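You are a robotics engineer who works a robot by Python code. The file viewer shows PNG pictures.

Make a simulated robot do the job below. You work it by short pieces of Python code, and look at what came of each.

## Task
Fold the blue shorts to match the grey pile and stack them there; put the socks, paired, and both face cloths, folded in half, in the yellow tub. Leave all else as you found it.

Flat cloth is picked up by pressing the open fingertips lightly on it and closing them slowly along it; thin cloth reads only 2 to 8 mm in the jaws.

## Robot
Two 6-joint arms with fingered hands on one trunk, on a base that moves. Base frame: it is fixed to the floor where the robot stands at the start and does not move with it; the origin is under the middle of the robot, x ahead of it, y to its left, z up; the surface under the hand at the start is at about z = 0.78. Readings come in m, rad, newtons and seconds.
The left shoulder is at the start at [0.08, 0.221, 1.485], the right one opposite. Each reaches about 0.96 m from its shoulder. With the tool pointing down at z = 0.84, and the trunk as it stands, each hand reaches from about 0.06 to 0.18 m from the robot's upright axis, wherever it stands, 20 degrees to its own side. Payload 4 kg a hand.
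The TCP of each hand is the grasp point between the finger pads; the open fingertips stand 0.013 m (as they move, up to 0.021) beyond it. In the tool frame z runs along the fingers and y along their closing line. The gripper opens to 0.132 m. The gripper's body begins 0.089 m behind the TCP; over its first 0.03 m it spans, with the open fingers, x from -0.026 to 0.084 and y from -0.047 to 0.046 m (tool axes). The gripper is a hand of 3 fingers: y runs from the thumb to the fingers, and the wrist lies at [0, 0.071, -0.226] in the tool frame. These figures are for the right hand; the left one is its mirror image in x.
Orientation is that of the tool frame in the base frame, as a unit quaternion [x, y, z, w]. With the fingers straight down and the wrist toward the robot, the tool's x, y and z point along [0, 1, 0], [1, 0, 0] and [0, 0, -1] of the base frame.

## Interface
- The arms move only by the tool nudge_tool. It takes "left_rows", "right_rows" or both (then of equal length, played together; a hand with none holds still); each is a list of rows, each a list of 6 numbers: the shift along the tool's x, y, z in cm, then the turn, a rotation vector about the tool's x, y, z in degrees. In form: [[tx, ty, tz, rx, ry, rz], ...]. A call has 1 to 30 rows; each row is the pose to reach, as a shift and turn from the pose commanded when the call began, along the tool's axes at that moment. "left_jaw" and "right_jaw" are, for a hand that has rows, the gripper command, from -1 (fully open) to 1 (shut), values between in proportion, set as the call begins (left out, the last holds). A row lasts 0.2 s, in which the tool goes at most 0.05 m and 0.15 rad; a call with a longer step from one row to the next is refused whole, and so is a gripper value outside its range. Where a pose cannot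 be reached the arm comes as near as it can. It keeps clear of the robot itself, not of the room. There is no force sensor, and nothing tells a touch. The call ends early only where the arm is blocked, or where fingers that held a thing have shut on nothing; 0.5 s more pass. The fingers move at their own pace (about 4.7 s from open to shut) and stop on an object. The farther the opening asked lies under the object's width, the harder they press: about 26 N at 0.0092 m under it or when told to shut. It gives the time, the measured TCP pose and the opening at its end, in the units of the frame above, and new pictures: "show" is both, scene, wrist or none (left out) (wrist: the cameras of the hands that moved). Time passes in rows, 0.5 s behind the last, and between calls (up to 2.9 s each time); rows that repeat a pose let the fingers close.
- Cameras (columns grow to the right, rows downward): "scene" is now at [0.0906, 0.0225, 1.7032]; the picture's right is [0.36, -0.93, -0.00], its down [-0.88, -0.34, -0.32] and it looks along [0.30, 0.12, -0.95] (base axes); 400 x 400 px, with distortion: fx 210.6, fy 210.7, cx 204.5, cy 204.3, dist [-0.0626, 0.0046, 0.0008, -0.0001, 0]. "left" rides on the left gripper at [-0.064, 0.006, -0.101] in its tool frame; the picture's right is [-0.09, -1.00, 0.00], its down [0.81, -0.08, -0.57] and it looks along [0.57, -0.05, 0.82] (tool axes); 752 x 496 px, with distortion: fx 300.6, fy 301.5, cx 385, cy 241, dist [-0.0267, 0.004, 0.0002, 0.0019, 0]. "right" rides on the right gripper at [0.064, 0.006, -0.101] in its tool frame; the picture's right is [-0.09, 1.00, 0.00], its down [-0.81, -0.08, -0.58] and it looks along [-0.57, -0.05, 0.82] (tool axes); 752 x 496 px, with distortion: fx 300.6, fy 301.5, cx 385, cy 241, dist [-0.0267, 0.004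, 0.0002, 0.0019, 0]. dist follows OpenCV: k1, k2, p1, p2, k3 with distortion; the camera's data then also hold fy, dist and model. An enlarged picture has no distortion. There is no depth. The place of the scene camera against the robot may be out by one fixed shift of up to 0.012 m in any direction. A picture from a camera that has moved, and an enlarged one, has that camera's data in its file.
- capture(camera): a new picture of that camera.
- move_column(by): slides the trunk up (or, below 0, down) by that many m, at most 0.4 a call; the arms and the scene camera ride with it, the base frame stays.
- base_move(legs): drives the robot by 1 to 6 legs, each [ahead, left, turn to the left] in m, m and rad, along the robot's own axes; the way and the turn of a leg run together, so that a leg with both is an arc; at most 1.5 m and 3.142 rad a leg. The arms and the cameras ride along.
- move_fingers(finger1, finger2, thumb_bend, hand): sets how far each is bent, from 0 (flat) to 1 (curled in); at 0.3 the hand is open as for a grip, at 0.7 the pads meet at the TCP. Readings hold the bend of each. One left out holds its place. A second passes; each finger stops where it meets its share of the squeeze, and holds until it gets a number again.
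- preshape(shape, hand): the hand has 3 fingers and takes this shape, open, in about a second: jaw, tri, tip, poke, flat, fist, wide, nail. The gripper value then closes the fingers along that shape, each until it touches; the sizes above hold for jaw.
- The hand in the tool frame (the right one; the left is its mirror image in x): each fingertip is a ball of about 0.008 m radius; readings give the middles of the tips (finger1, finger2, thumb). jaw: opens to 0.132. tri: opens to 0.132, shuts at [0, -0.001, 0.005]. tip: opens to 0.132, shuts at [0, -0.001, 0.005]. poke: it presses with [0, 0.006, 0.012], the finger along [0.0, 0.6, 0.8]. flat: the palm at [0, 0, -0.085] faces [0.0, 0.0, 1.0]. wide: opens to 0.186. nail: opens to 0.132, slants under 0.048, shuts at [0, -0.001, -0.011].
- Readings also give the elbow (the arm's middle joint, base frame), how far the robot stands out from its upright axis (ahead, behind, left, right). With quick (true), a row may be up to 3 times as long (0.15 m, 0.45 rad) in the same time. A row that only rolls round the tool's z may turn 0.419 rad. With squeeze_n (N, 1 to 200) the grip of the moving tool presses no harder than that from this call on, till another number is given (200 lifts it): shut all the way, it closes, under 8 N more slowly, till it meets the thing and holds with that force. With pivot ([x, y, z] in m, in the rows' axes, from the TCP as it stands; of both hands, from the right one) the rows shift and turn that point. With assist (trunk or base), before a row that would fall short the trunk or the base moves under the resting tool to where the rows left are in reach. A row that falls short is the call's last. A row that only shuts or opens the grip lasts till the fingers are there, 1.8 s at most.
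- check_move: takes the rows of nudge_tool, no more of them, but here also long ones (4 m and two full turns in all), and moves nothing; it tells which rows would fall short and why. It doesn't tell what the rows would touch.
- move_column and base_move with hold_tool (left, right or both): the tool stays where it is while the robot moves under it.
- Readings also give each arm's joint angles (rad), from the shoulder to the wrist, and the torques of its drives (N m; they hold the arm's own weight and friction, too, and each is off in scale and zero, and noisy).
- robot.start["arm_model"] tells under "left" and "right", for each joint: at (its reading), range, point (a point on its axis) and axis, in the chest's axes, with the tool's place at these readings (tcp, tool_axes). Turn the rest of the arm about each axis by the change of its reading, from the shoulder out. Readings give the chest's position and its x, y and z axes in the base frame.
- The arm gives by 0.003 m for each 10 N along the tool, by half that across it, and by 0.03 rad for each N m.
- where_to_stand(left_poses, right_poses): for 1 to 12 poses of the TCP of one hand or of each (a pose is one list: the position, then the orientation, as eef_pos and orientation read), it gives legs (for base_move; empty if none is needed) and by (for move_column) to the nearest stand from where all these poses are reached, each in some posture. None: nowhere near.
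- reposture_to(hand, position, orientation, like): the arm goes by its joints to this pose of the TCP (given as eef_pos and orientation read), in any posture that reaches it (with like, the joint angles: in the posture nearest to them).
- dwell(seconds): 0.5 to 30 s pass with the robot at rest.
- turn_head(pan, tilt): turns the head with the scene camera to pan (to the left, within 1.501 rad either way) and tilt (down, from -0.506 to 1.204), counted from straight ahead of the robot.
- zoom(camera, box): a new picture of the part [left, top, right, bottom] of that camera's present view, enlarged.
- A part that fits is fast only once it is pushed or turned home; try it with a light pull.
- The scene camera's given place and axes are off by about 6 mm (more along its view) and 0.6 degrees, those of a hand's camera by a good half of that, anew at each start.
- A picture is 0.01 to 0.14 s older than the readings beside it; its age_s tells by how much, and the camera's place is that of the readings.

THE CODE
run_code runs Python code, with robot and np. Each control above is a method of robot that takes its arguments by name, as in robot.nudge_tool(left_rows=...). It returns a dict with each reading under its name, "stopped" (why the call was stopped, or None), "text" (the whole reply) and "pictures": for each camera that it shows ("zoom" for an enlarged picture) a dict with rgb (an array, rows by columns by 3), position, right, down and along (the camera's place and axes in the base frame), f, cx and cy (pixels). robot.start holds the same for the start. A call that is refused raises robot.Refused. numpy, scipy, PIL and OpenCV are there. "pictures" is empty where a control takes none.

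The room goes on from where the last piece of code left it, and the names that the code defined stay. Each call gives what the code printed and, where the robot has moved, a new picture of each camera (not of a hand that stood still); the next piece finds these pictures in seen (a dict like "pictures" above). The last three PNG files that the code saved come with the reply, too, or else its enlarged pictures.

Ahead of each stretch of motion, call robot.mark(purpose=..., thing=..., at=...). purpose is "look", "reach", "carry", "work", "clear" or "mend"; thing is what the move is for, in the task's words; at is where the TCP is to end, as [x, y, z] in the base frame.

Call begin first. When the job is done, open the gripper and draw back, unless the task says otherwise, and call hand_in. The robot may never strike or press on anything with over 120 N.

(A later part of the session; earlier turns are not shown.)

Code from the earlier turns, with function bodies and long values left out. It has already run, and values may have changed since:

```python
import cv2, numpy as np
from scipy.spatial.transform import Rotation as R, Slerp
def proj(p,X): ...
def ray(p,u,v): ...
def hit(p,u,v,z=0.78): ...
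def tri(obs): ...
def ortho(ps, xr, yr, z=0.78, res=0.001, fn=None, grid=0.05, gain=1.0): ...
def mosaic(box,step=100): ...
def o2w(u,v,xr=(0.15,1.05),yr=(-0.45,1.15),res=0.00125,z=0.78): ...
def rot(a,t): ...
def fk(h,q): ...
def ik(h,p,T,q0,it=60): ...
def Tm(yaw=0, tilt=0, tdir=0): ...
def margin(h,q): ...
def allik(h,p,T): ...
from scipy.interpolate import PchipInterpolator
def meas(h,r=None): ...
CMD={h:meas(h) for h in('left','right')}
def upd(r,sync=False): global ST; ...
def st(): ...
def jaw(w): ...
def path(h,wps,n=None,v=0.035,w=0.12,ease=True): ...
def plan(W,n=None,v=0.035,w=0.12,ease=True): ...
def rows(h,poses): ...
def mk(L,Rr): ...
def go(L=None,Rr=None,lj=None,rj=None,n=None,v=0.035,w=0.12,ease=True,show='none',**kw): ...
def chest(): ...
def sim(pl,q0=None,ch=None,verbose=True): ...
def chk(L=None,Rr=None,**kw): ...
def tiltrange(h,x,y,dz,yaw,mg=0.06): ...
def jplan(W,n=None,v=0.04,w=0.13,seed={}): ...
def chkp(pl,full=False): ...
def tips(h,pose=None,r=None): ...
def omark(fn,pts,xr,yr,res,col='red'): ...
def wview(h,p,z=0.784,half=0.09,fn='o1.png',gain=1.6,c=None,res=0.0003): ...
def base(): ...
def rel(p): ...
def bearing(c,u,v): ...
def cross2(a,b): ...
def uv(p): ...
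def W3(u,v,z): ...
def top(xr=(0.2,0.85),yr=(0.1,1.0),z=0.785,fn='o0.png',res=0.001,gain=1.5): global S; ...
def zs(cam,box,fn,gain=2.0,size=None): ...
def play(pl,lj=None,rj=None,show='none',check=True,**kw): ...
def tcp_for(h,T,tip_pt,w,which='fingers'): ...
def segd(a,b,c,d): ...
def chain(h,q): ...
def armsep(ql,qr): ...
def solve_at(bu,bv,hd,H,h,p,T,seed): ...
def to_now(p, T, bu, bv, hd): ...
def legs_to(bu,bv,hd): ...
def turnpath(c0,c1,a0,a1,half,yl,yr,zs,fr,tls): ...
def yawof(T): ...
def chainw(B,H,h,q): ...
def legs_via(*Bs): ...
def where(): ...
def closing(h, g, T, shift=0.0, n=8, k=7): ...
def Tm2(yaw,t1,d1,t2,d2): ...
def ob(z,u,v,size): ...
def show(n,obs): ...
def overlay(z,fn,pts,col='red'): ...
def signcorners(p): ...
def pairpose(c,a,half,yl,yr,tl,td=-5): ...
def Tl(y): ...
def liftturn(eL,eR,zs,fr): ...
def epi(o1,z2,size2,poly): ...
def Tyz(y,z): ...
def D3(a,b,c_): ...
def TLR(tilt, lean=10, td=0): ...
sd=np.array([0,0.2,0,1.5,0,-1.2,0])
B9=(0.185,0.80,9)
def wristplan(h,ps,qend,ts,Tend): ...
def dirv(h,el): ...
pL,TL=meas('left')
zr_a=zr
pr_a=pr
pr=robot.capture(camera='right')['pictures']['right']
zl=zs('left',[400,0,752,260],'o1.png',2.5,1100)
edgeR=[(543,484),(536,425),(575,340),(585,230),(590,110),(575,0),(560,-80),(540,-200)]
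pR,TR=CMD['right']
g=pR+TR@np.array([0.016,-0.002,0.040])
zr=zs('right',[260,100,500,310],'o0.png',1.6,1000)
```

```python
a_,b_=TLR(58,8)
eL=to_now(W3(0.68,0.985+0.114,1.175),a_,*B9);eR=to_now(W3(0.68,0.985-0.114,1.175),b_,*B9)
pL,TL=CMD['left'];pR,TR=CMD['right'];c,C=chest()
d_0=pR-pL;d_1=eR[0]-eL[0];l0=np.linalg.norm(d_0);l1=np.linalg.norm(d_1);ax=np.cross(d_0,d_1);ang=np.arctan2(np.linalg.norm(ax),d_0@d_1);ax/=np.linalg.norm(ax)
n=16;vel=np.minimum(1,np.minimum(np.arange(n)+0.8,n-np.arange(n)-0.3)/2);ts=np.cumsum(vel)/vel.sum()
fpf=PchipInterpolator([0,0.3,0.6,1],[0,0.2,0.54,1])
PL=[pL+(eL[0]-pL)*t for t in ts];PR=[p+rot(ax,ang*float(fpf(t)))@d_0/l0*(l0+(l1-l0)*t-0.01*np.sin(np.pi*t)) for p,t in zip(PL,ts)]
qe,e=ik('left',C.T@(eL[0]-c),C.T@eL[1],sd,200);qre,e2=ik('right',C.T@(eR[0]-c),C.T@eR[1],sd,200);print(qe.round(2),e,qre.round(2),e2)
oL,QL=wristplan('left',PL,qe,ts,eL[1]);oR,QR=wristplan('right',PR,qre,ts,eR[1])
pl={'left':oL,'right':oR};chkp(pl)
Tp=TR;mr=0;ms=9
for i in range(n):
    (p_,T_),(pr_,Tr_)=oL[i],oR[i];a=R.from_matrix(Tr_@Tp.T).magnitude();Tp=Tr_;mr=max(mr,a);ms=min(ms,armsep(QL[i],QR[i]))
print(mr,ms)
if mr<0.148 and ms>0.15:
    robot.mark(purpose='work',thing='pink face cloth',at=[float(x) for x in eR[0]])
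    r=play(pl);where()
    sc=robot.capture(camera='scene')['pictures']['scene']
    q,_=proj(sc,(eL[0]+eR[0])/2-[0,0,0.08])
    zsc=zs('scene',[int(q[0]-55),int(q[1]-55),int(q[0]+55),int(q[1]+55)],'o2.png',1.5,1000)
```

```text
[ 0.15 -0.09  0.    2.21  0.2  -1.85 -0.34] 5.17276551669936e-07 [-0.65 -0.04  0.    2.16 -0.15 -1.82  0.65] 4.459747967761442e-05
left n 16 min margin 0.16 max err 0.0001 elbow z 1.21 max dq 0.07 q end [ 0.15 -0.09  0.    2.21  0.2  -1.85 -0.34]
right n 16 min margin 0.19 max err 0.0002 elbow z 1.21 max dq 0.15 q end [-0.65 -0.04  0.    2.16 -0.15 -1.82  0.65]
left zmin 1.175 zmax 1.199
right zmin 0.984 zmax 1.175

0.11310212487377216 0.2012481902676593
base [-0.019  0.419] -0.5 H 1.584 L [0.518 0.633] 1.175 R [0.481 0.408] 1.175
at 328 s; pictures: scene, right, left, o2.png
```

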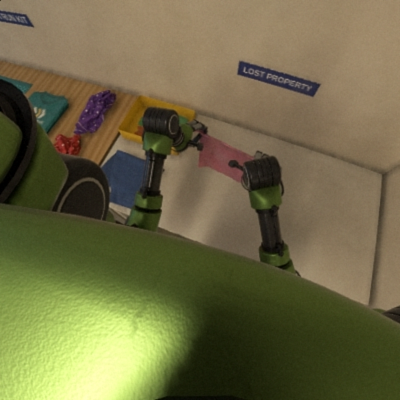

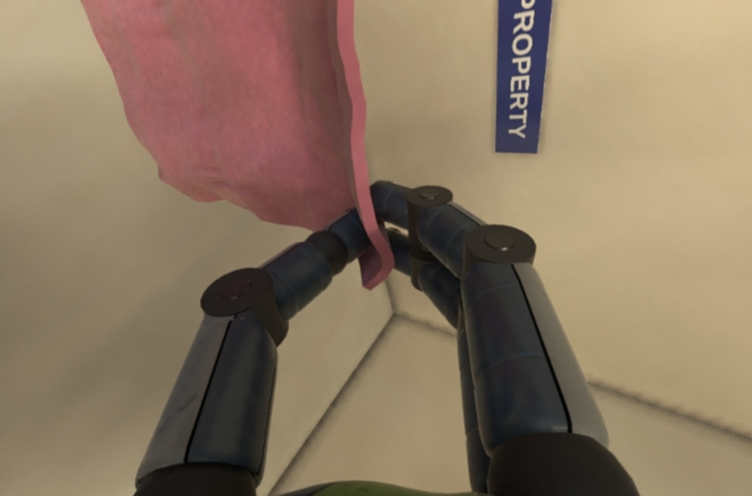

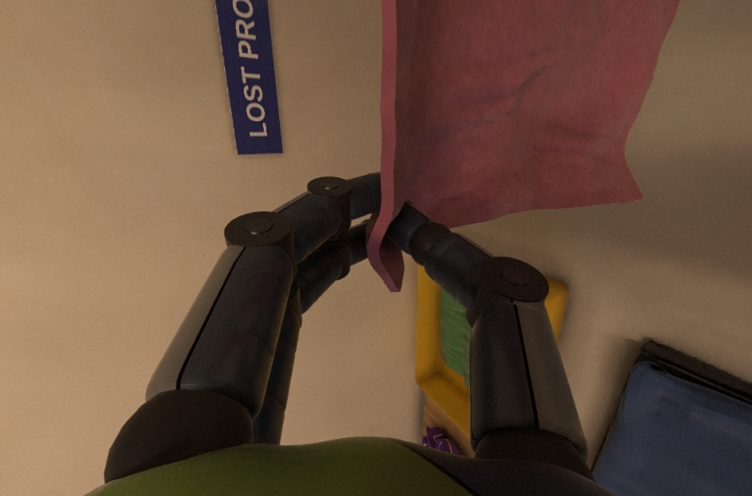

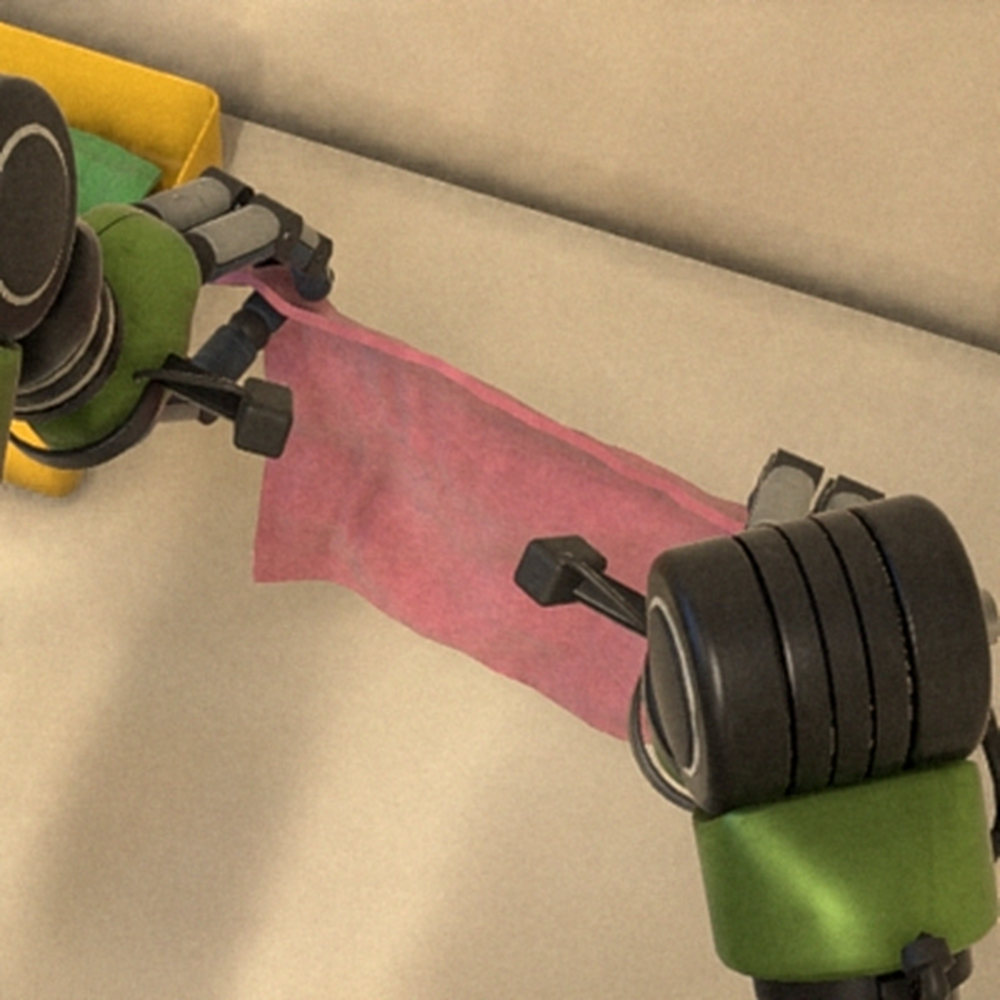

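```python
zl=zs('left',[560,60,720,240],'o0.png',2.2,700)
pl_=robot.capture(camera='left')['pictures']['left'];pr=robot.capture(camera='right')['pictures']['right']
BL=show('bottom left',[(pl_,642,200),ob(zsc,255,580,1000)])
pL,TL=meas('left');pR,TR=meas('right');print('to L %.3f'%np.linalg.norm(BL-pL))
b,Bm=base()
for z_ in (BL[2],BL[2]+0.01,BL[2]+0.02):
    X=hit(pr,160,178,z_);print('right corner (robot axes, from R)',(Bm.T@(X-pR)).round(3),'width %.3f'%np.linalg.norm(X-BL))
print('left corner from L',(Bm.T@(BL-pL)).round(3))
bot=[(255,580),(335,583),(410,630),(530,688),(590,728),(640,748)]
for p_ in [(625,150),(655,70),(678,3)]:
    X=epi((pl_,*p_),zsc,1000,bot);print('   ',(Bm.T@(X-pL)).round(3))
print(legs_via(B9))
```

```text
bottom left xyz [0.552 0.595 0.963] uv [0.501 0.638] res mm [1. 1.]
to L 0.213
right corner (robot axes, from R) [ 0.006  0.006 -0.212] width 0.226
right corner (robot axes, from R) [ 0.003  0.008 -0.202] width 0.225
right corner (robot axes, from R) [-0.     0.01  -0.192] width 0.223
left corner from L [-0.018  0.008 -0.212]
uv [0.529 0.606] z 0.934 res 0.2 [331. 583.]
    [ 0.01  -0.024 -0.241]
uv [0.534 0.543] z 0.899 res 0.2 [443. 646.]
    [ 0.015 -0.087 -0.276]
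uv [0.535 0.492] z 0.882 res 0.0 [530. 688.]
    [ 0.017 -0.138 -0.293]
[[0.23225576302280662, 0.36491394013964024, 0.16507963267948966]]
at 330 s; pictures: o0.png
```

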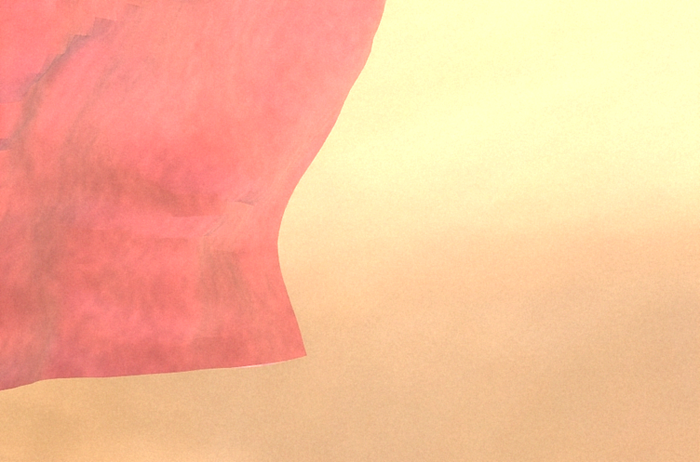

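```python
sc=robot.capture(camera='scene')['pictures']['scene']
zsc=zs('scene',[190,130,260,200],'o2.png',1.5,1000)
zl=zs('left',[520,0,720,240],'o0.png',2.0,800)
zr=zs('right',[60,0,280,240],'o1.png',1.5,800)
```

```text
at 330 s; pictures: o2.png, o0.png, o1.png
```

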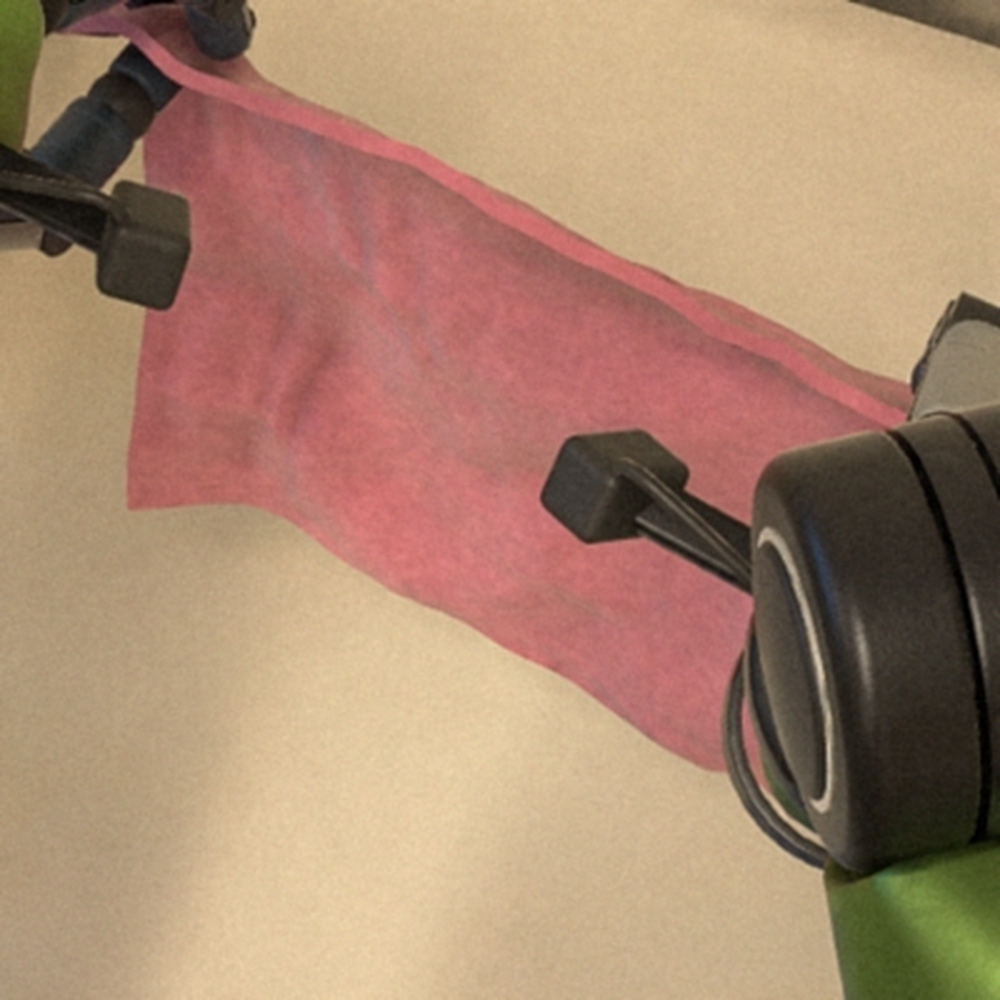

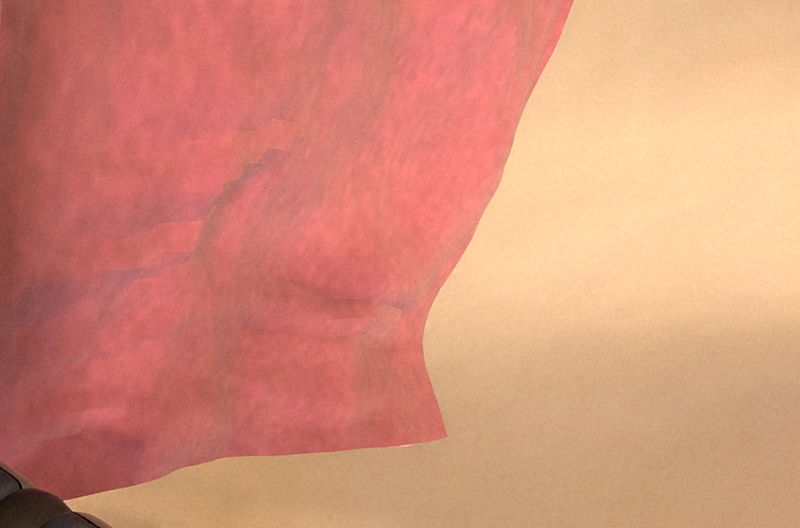

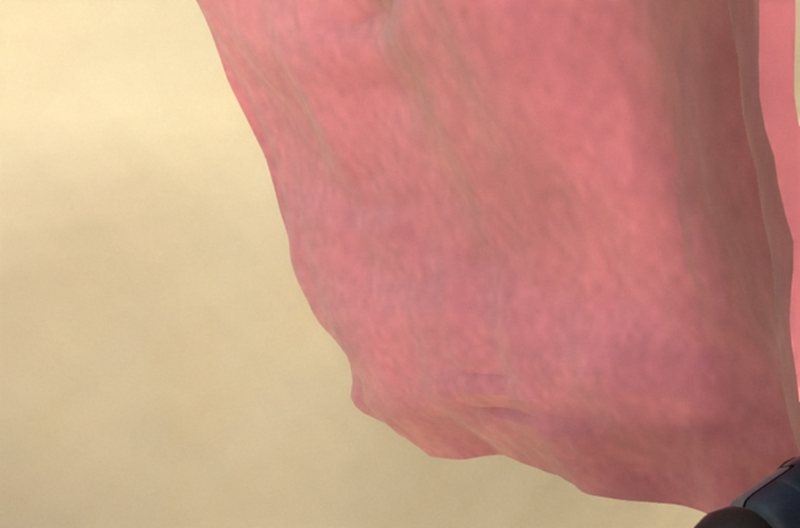

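```python
show('bl',[ob(zl,447,437,800),ob(zsc,128,509,1000)])
for z_ in (0.925,):
    for nm,o in [('L corner',ob(zl,447,437,800)),('L corner sc',ob(zsc,128,509,1000)),('mid',ob(zsc,440,610,1000)),('r',ob(zsc,700,765,1000)),('R corner',ob(zr,355,405,800))]:
        X=hit(*o,z_);print(nm,(Bm.T@(X-(pL+pR)/2)).round(3))
robot.mark(purpose='carry',thing='pink face cloth',at=[float(x) for x in W3(0.68,1.099,1.175)])
B9=(0.18,0.80,9)
r=upd(robot.base_move(legs=legs_via(B9)),True);where()
```

```text
bl xyz [0.583 0.604 0.902] uv [0.531 0.65 ] res mm [1.2 1.2]
L corner [ 0.022  0.127 -0.25 ]
L corner sc [ 0.017  0.127 -0.25 ]
mid [ 0.02   0.018 -0.25 ]
r [-0.002 -0.08  -0.25 ]
R corner [-0.009 -0.114 -0.25 ]
base [0.181 0.799] 9.5 H 1.584 L [0.677 1.099] 1.174 R [0.678 0.873] 1.174
at 334 s; pictures: scene, right, left
```

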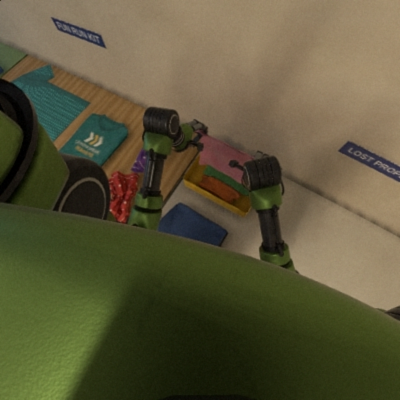

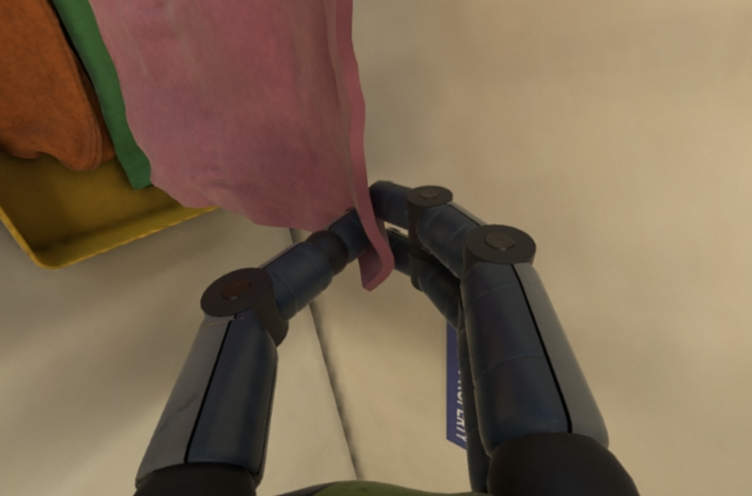

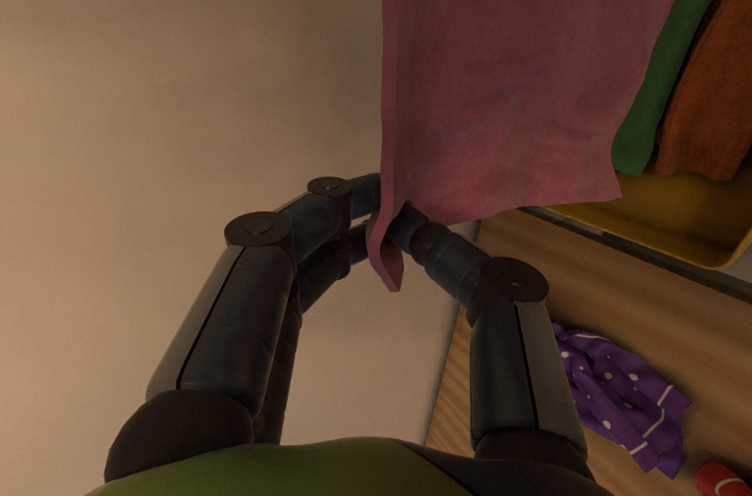

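```python
sc=robot.capture(camera='scene')['pictures']['scene']
zsc=zs('scene',[175,130,265,220],'o2.png',1.7,1000)
overlay(zsc,'o2.png',[W3(u_,v_,0.855) for u_ in (0.606,0.877) for v_ in (0.806,1.165)])
pl_=robot.capture(camera='left')['pictures']['left'];pr=robot.capture(camera='right')['pictures']['right']
zl=zs('left',[480,0,752,280],'o0.png',2.5,900)
zr=zs('right',[0,0,280,280],'o1.png',1.8,900)
print('rim R',uv(hit(pr,42,268,0.855)).round(3),'rim L',uv(hit(pl_,715,268,0.855)).round(3))
```

```text
rim R [0.601 0.812] rim L [0.609 1.163]
at 336 s; pictures: o2.png, o0.png, o1.png
```

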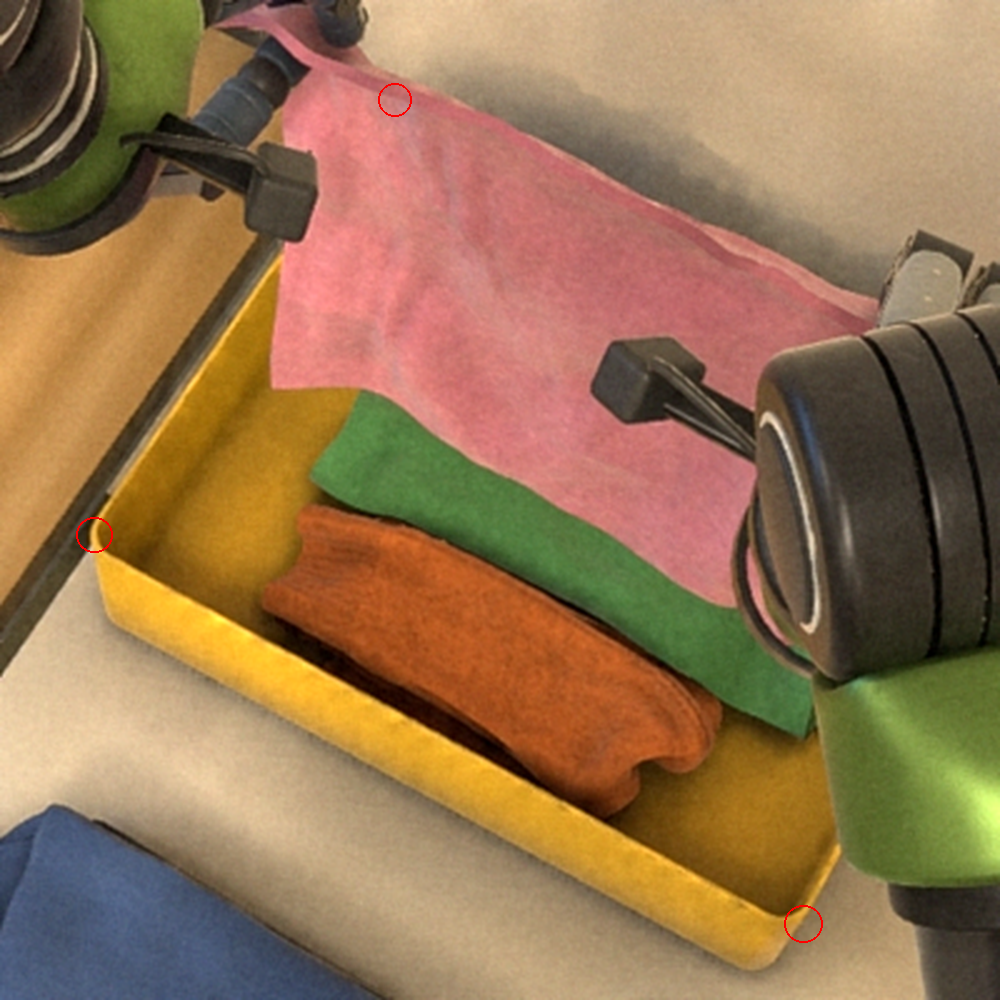

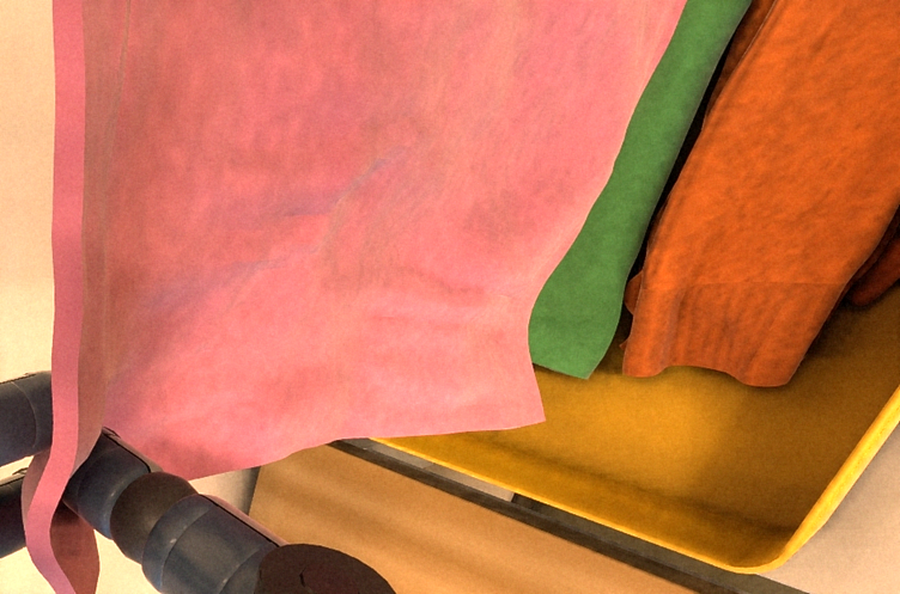

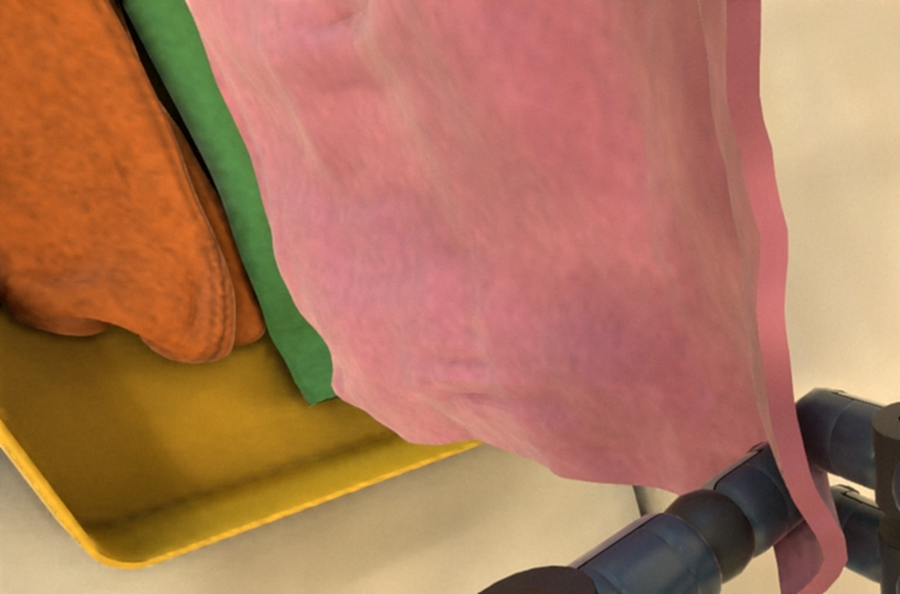

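```python
show('sock far-left',[ob(zl,625,375,900),ob(zsc,300,507,1000)])
show('sock near-left',[ob(zl,783,385,900),ob(zsc,263,607,1000)])
show('green L',[ob(zl,587,378,900),ob(zsc,310,478,1000)])
show('green R',[ob(zr,311,404,900),ob(zsc,805,738,1000)])
show('sock fold R',[ob(zr,190,362,900),ob(zsc,685,773,1000)])
show('pink L',[ob(zl,545,421,900),ob(zsc,272,387,1000)])
zr2=zs('right',[120,130,260,240],'o1.png',1.9,1100)
```

```text
sock far-left xyz [0.79  1.05  0.775] uv [0.701 1.111] res mm [2.7 2.7]
sock near-left xyz [0.729 1.042 0.783] uv [0.642 1.098] res mm [1.2 1.2]
green L xyz [0.808 1.055 0.769] uv [0.719 1.118] res mm [1.7 1.7]
green R xyz [0.779 0.783 0.787] uv [0.712 0.844] res mm [0.1 0.1]
sock fold R xyz [0.74  0.824 0.787] uv [0.67  0.881] res mm [3.5 3.5]
pink L xyz [0.779 1.059 0.903] uv [0.69  1.119] res mm [0.8 0.8]
at 336 s; pictures: o1.png
```

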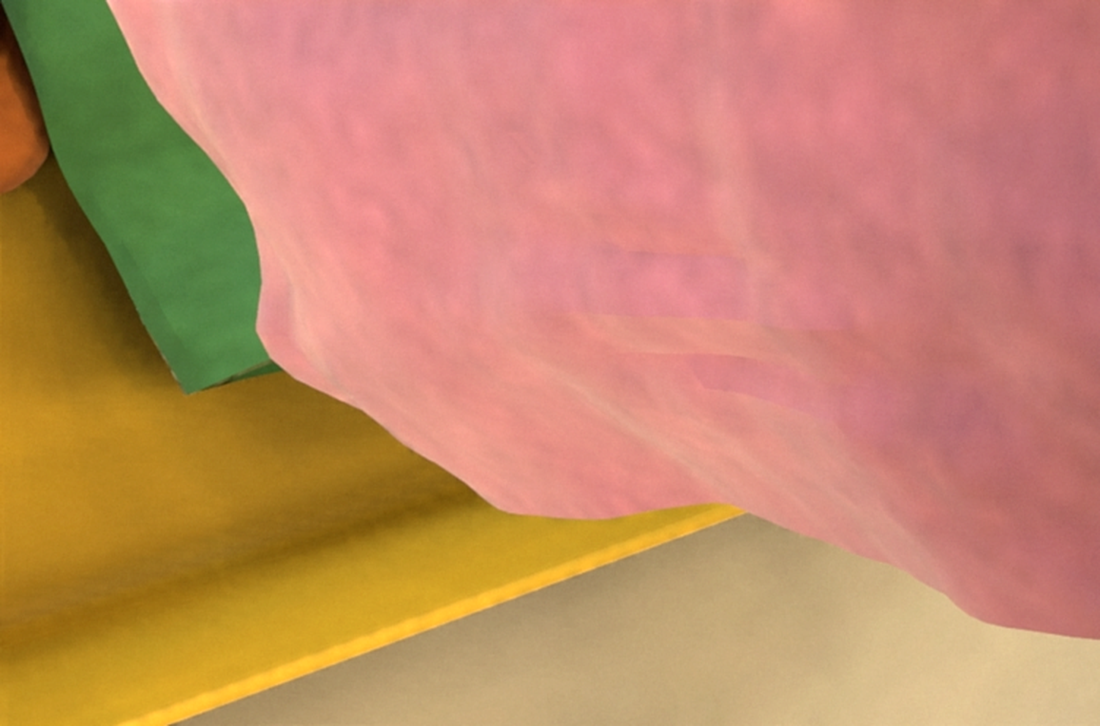

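```python
k=1100/zr2['rgb'].shape[1]
for u_ in (0.67,0.69,0.71):
    print(u_,[(proj(zr2,W3(u_,0.85,z_))[0]*k).round() for z_ in (0.917,0.96,1.0,1.05)],[(proj(zr2,W3(u_,v_,0.917))[0]*k).round() for v_ in (0.87,0.89,0.91)])
for p_ in [(110,0),(165,110),(250,215),(262,340),(370,410),(510,513),(720,503)]:
    print(p_,[uv(hit(*ob(zr2,*p_,1100),z_)).round(3) for z_ in (0.917,0.95,1.0)])
```

```text
0.67 [array([194., 521.]), array([335., 564.]), array([492., 611.]), array([737., 685.])] [array([121., 375.]), array([ 42., 218.]), array([-42.,  49.])]
0.69 [array([358., 472.]), array([506., 508.]), array([668., 547.]), array([918., 608.])] [array([295., 333.]), array([227., 183.]), array([154.,  23.])]
0.71 [array([506., 428.]), array([657., 458.]), array([823., 491.]), array([1074.,  541.])] [array([450., 295.]), array([391., 152.]), array([328.,  -0.])]
(110, 0) [array([0.687, 0.913]), array([0.677, 0.914]), array([0.661, 0.915])]
(165, 110) [array([0.687, 0.9  ]), array([0.677, 0.902]), array([0.662, 0.905])]
(250, 215) [array([0.691, 0.886]), array([0.68 , 0.889]), array([0.664, 0.895])]
(262, 340) [array([0.686, 0.87 ]), array([0.676, 0.875]), array([0.661, 0.883])]
(370, 410) [array([0.695, 0.858]), array([0.684, 0.864]), array([0.667, 0.874])]
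(510, 513) [array([0.706, 0.838]), array([0.694, 0.847]), array([0.676, 0.86 ])]
(720, 503) [array([0.735, 0.829]), array([0.72 , 0.839]), array([0.697, 0.853])]
at 336 s; pictures: none, as the robot has not moved
```

```python
vL,vR=1.097,0.870
def prof(P):
    wl=[];wr=[]
    for u_,z_,tl in P:
        a_,b_=TLR(tl,8);wl.append((W3(u_,vL,z_),a_));wr.append((W3(u_,vR,z_),b_))
    return {'left':wl,'right':wr}
W=prof([(0.672,1.09,55),(0.69,1.055,52),(0.74,1.022,48),(0.79,0.983,44),(0.832,0.942,41),(0.848,0.92,40)])
pl=plan(W,v=0.018);chkp(pl)
robot.mark(purpose='work',thing='pink face cloth',at=[float(x) for x in W['left'][-1][0]])
r=play(pl);where()
sc=robot.capture(camera='scene')['pictures']['scene']
zsc=zs('scene',[175,125,265,215],'o2.png',1.7,1000)
```

```text
left n 21 min margin 0.17 max err 0.0001 elbow z 1.21 max dq 0.15 q end [ 0.01  0.58  0.    0.63  0.11 -1.24 -0.3 ]
right n 21 min margin 0.20 max err 0.0001 elbow z 1.21 max dq 0.12 q end [-0.31  0.47  0.    0.81  0.1  -1.24  0.36]
left zmin 0.920 zmax 1.167
right zmin 0.920 zmax 1.167

base [0.181 0.798] 9.5 H 1.584 L [0.848 1.097] 0.92 R [0.848 0.87 ] 0.92
at 341 s; pictures: scene, right, left, o2.png
```

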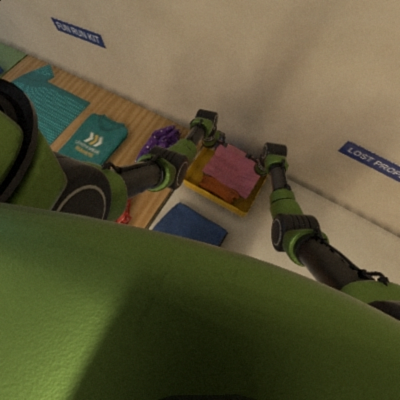

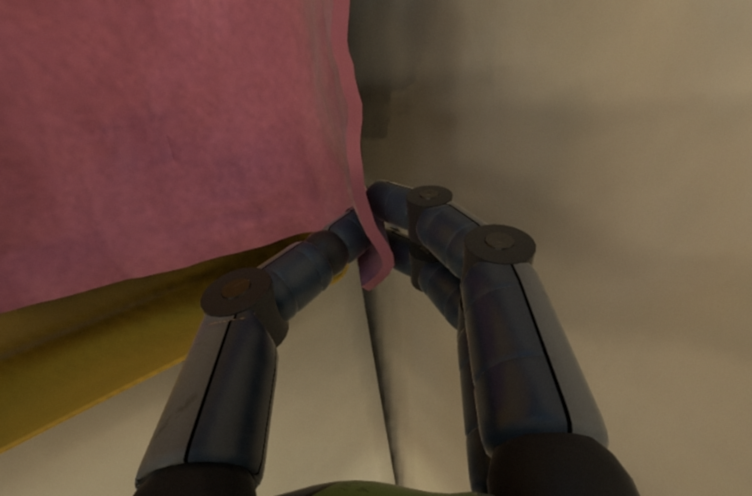

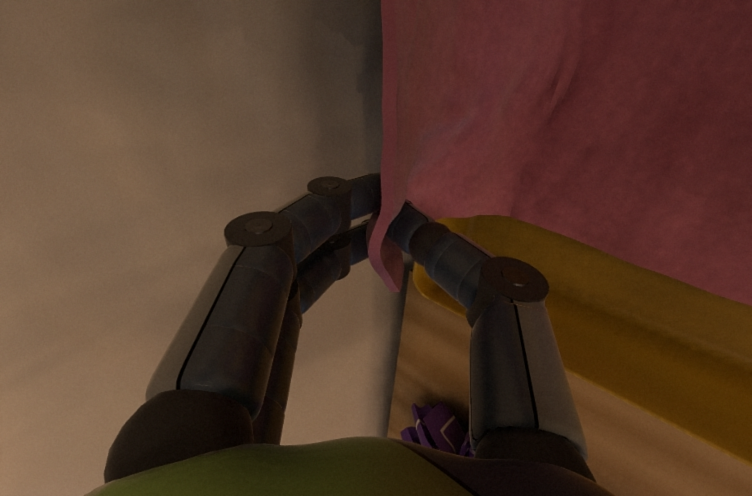

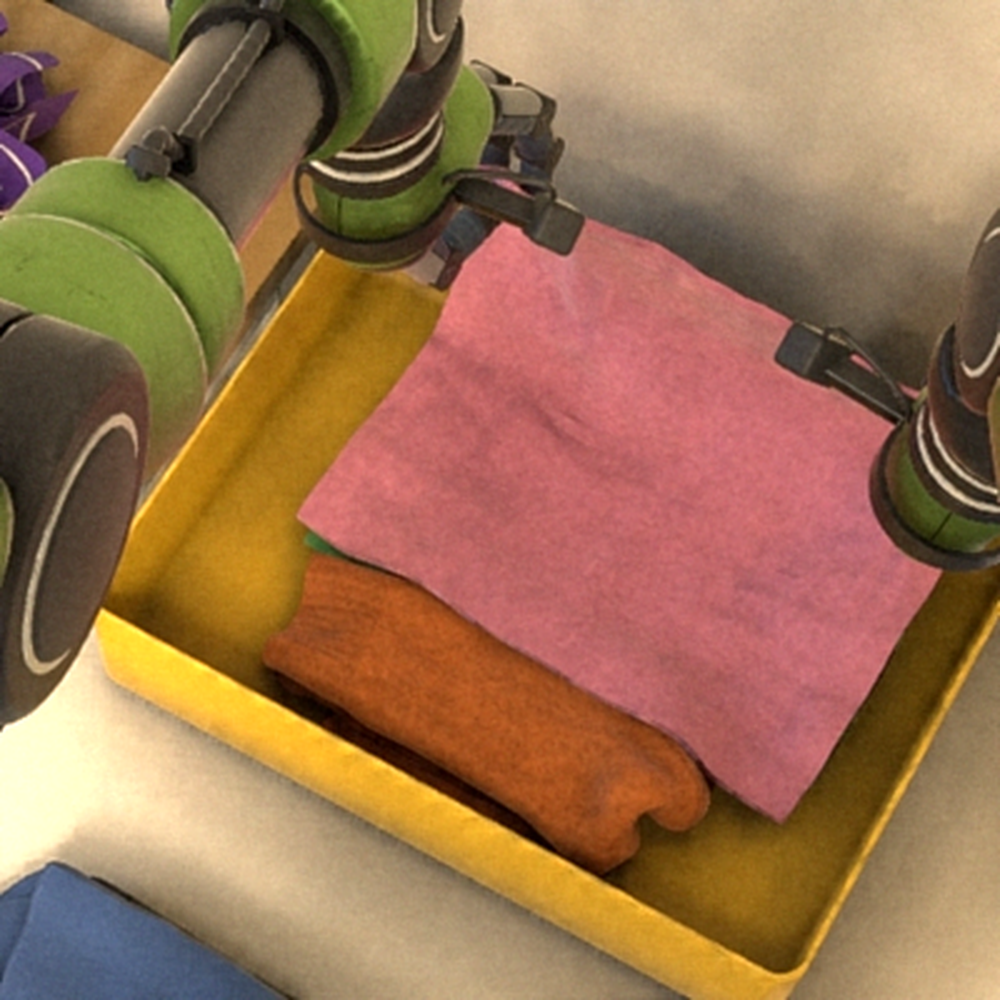

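```python
for nm,p_ in [('L',(298,517)),('a',(410,578)),('mid',(520,652)),('b',(680,745)),('R',(781,823))]:
    print(nm,[uv(hit(*ob(zsc,*p_,1000),z_)).round(3) for z_ in (0.80,0.815)])
# scene camera bias: fingertips and tub corner
print('rim near-right',uv(hit(*ob(zsc,795,972,1000),0.855)).round(3))
overlay(zsc,'o2.png',list(tips('left'))+list(tips('right')))
```

```text
L [array([0.71, 1.12]), array([0.704, 1.116])]
a [array([0.71 , 1.057]), array([0.703, 1.054])]
mid [array([0.703, 0.993]), array([0.696, 0.99 ])]
b [array([0.699, 0.905]), array([0.693, 0.904])]
R [array([0.689, 0.847]), array([0.682, 0.847])]
rim near-right [0.608 0.81 ]
at 341 s; pictures: o2.png
```

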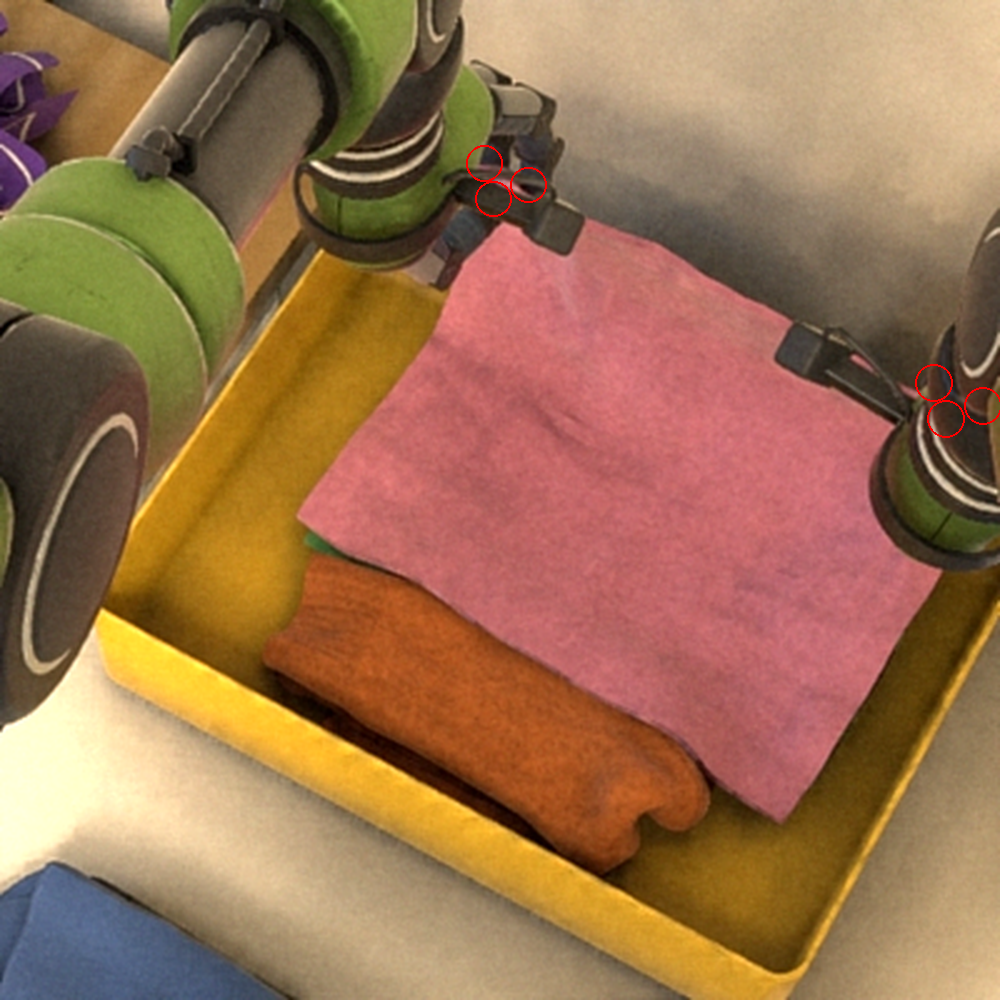

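```python
wl=[];wr=[]
for u_,z_,tl,f in [(0.838,0.898,40,0.1),(0.81,0.878,38,0.35),(0.77,0.856,35,0.65),(0.735,0.837,32,0.9),(0.72,0.831,30,1)]:
    a_,b_=TLR(tl,8);wl.append((W3(u_+0.007*f,vL,z_),a_));wr.append((W3(u_-0.008*f,vR,z_),b_))
pl=plan({'left':wl,'right':wr},v=0.016);chkp(pl)
robot.mark(purpose='work',thing='pink face cloth',at=[float(x) for x in wl[-1][0]])
r=play(pl);where()
sc=robot.capture(camera='scene')['pictures']['scene']
zsc=zs('scene',[175,125,265,215],'o2.png',1.7,1000)
```

```text
left n 12 min margin 0.48 max err 0.0002 elbow z 1.25 max dq 0.12 q end [ 0.04  0.39  0.    0.7   0.07 -1.29 -0.31]
right n 12 min margin 0.70 max err 0.0002 elbow z 1.24 max dq 0.08 q end [-0.42  0.29  0.    0.86  0.2  -1.24  0.43]
left zmin 0.831 zmax 0.914
right zmin 0.831 zmax 0.914

base [0.181 0.798] 9.5 H 1.584 L [0.727 1.097] 0.831 R [0.712 0.87 ] 0.831
at 345 s; pictures: scene, right, left, o2.png
```

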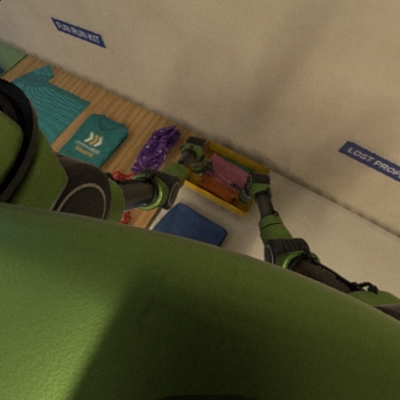

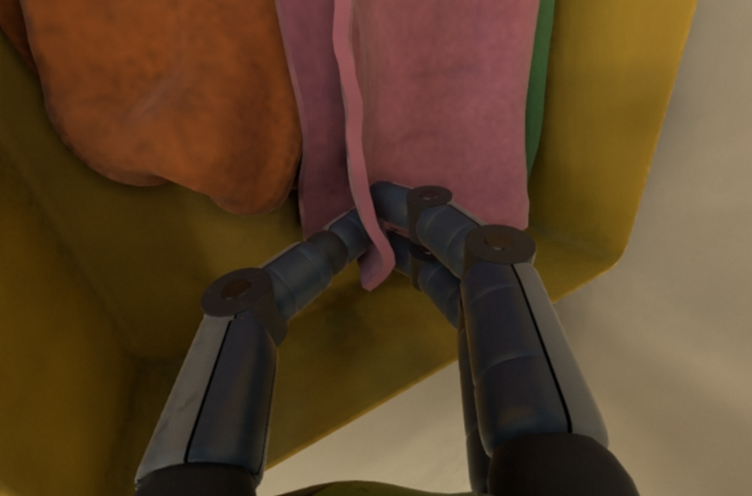

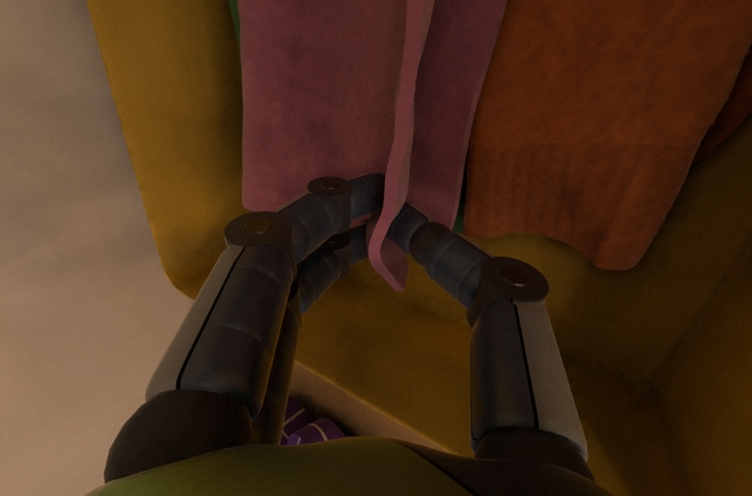

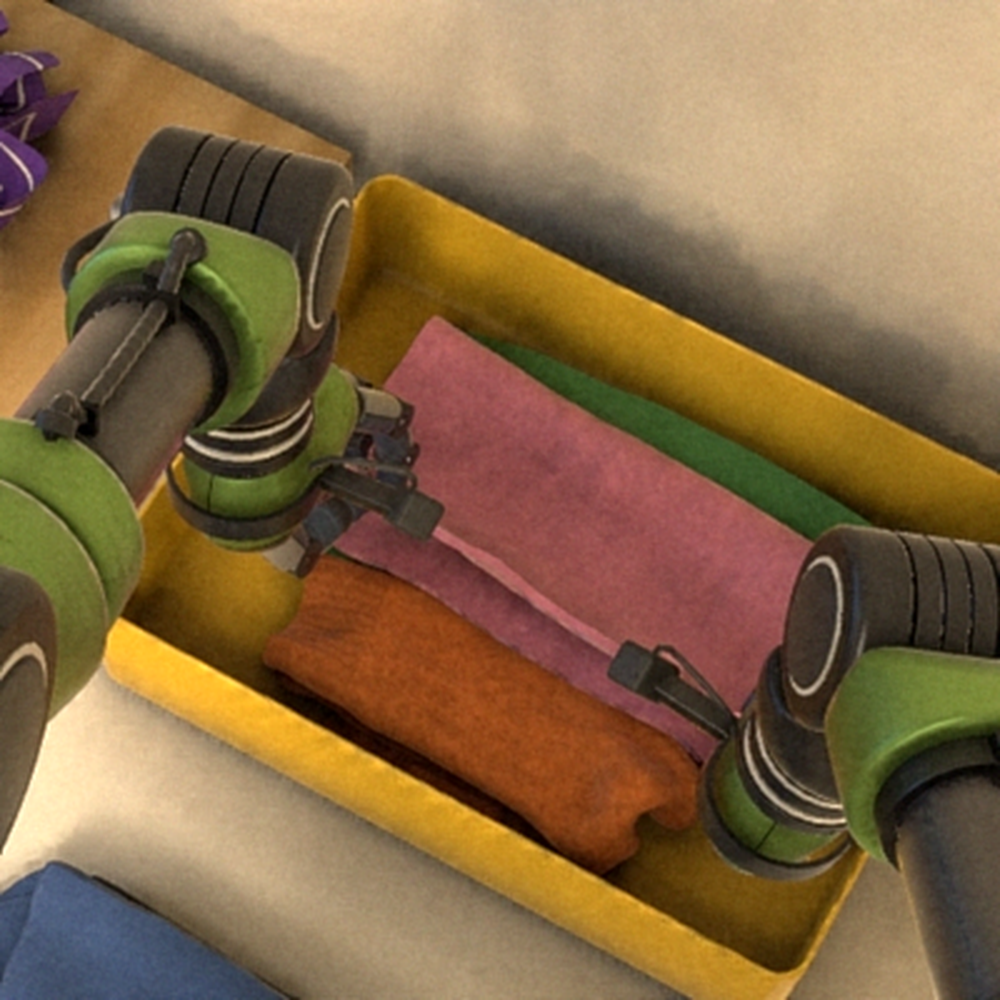

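```python
print([uv(hit(*ob(zsc,*p_,1000),0.82)).round(3) for p_ in [(435,317),(620,430),(800,535)]])
pL,TL=CMD['left'];pR,TR=CMD['right']
wl=[];wr=[]
for du,dz,dv,tl in [(-0.004,0.002,0,30),(-0.016,0.012,0,30),(-0.035,0.05,0.0,32),(-0.08,0.13,0.025,42),(-0.13,0.19,0.06,50)]:
    a_,b_=TLR(tl,8);wl.append((pL+D3(du,dv*0.7,dz),a_));wr.append((pR+D3(du,-dv*1.5,dz),b_))
p1=plan({'left':wl[:3],'right':wr[:3]},v=0.012,ease=False)
old=dict(CMD);CMD['left']=wl[2];CMD['right']=wr[2]
p2=plan({'left':wl[3:],'right':wr[3:]},v=0.033);CMD.update(old)
pl={h:[CMD[h]]*3+p1[h]+p2[h] for h in p1};chkp(pl)
robot.mark(purpose='clear',thing='pink face cloth',at=[float(x) for x in wl[-1][0]])
r=play(pl,lj=jaw(0.04),rj=jaw(0.04));where()
sc=robot.capture(camera='scene')['pictures']['scene']
zsc=zs('scene',[175,125,265,215],'o2.png',1.7,1000)
```

```text
[array([0.829, 1.113]), array([0.82 , 1.005]), array([0.814, 0.905])]
left n 17 min margin 0.40 max err 0.0002 elbow z 1.21 max dq 0.15 q end [ 0.34 -0.26  0.    1.96  0.17 -1.6  -0.59]
right n 17 min margin 0.48 max err 0.0002 elbow z 1.21 max dq 0.15 q end [-0.59 -0.43  0.    2.09 -0.04 -1.46  0.65]
left zmin 0.831 zmax 1.021
right zmin 0.831 zmax 1.021

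base [0.181 0.798] 9.5 H 1.584 L [0.597 1.139] 1.021 R [0.582 0.78 ] 1.021
at 350 s; pictures: scene, right, left, o2.png
```

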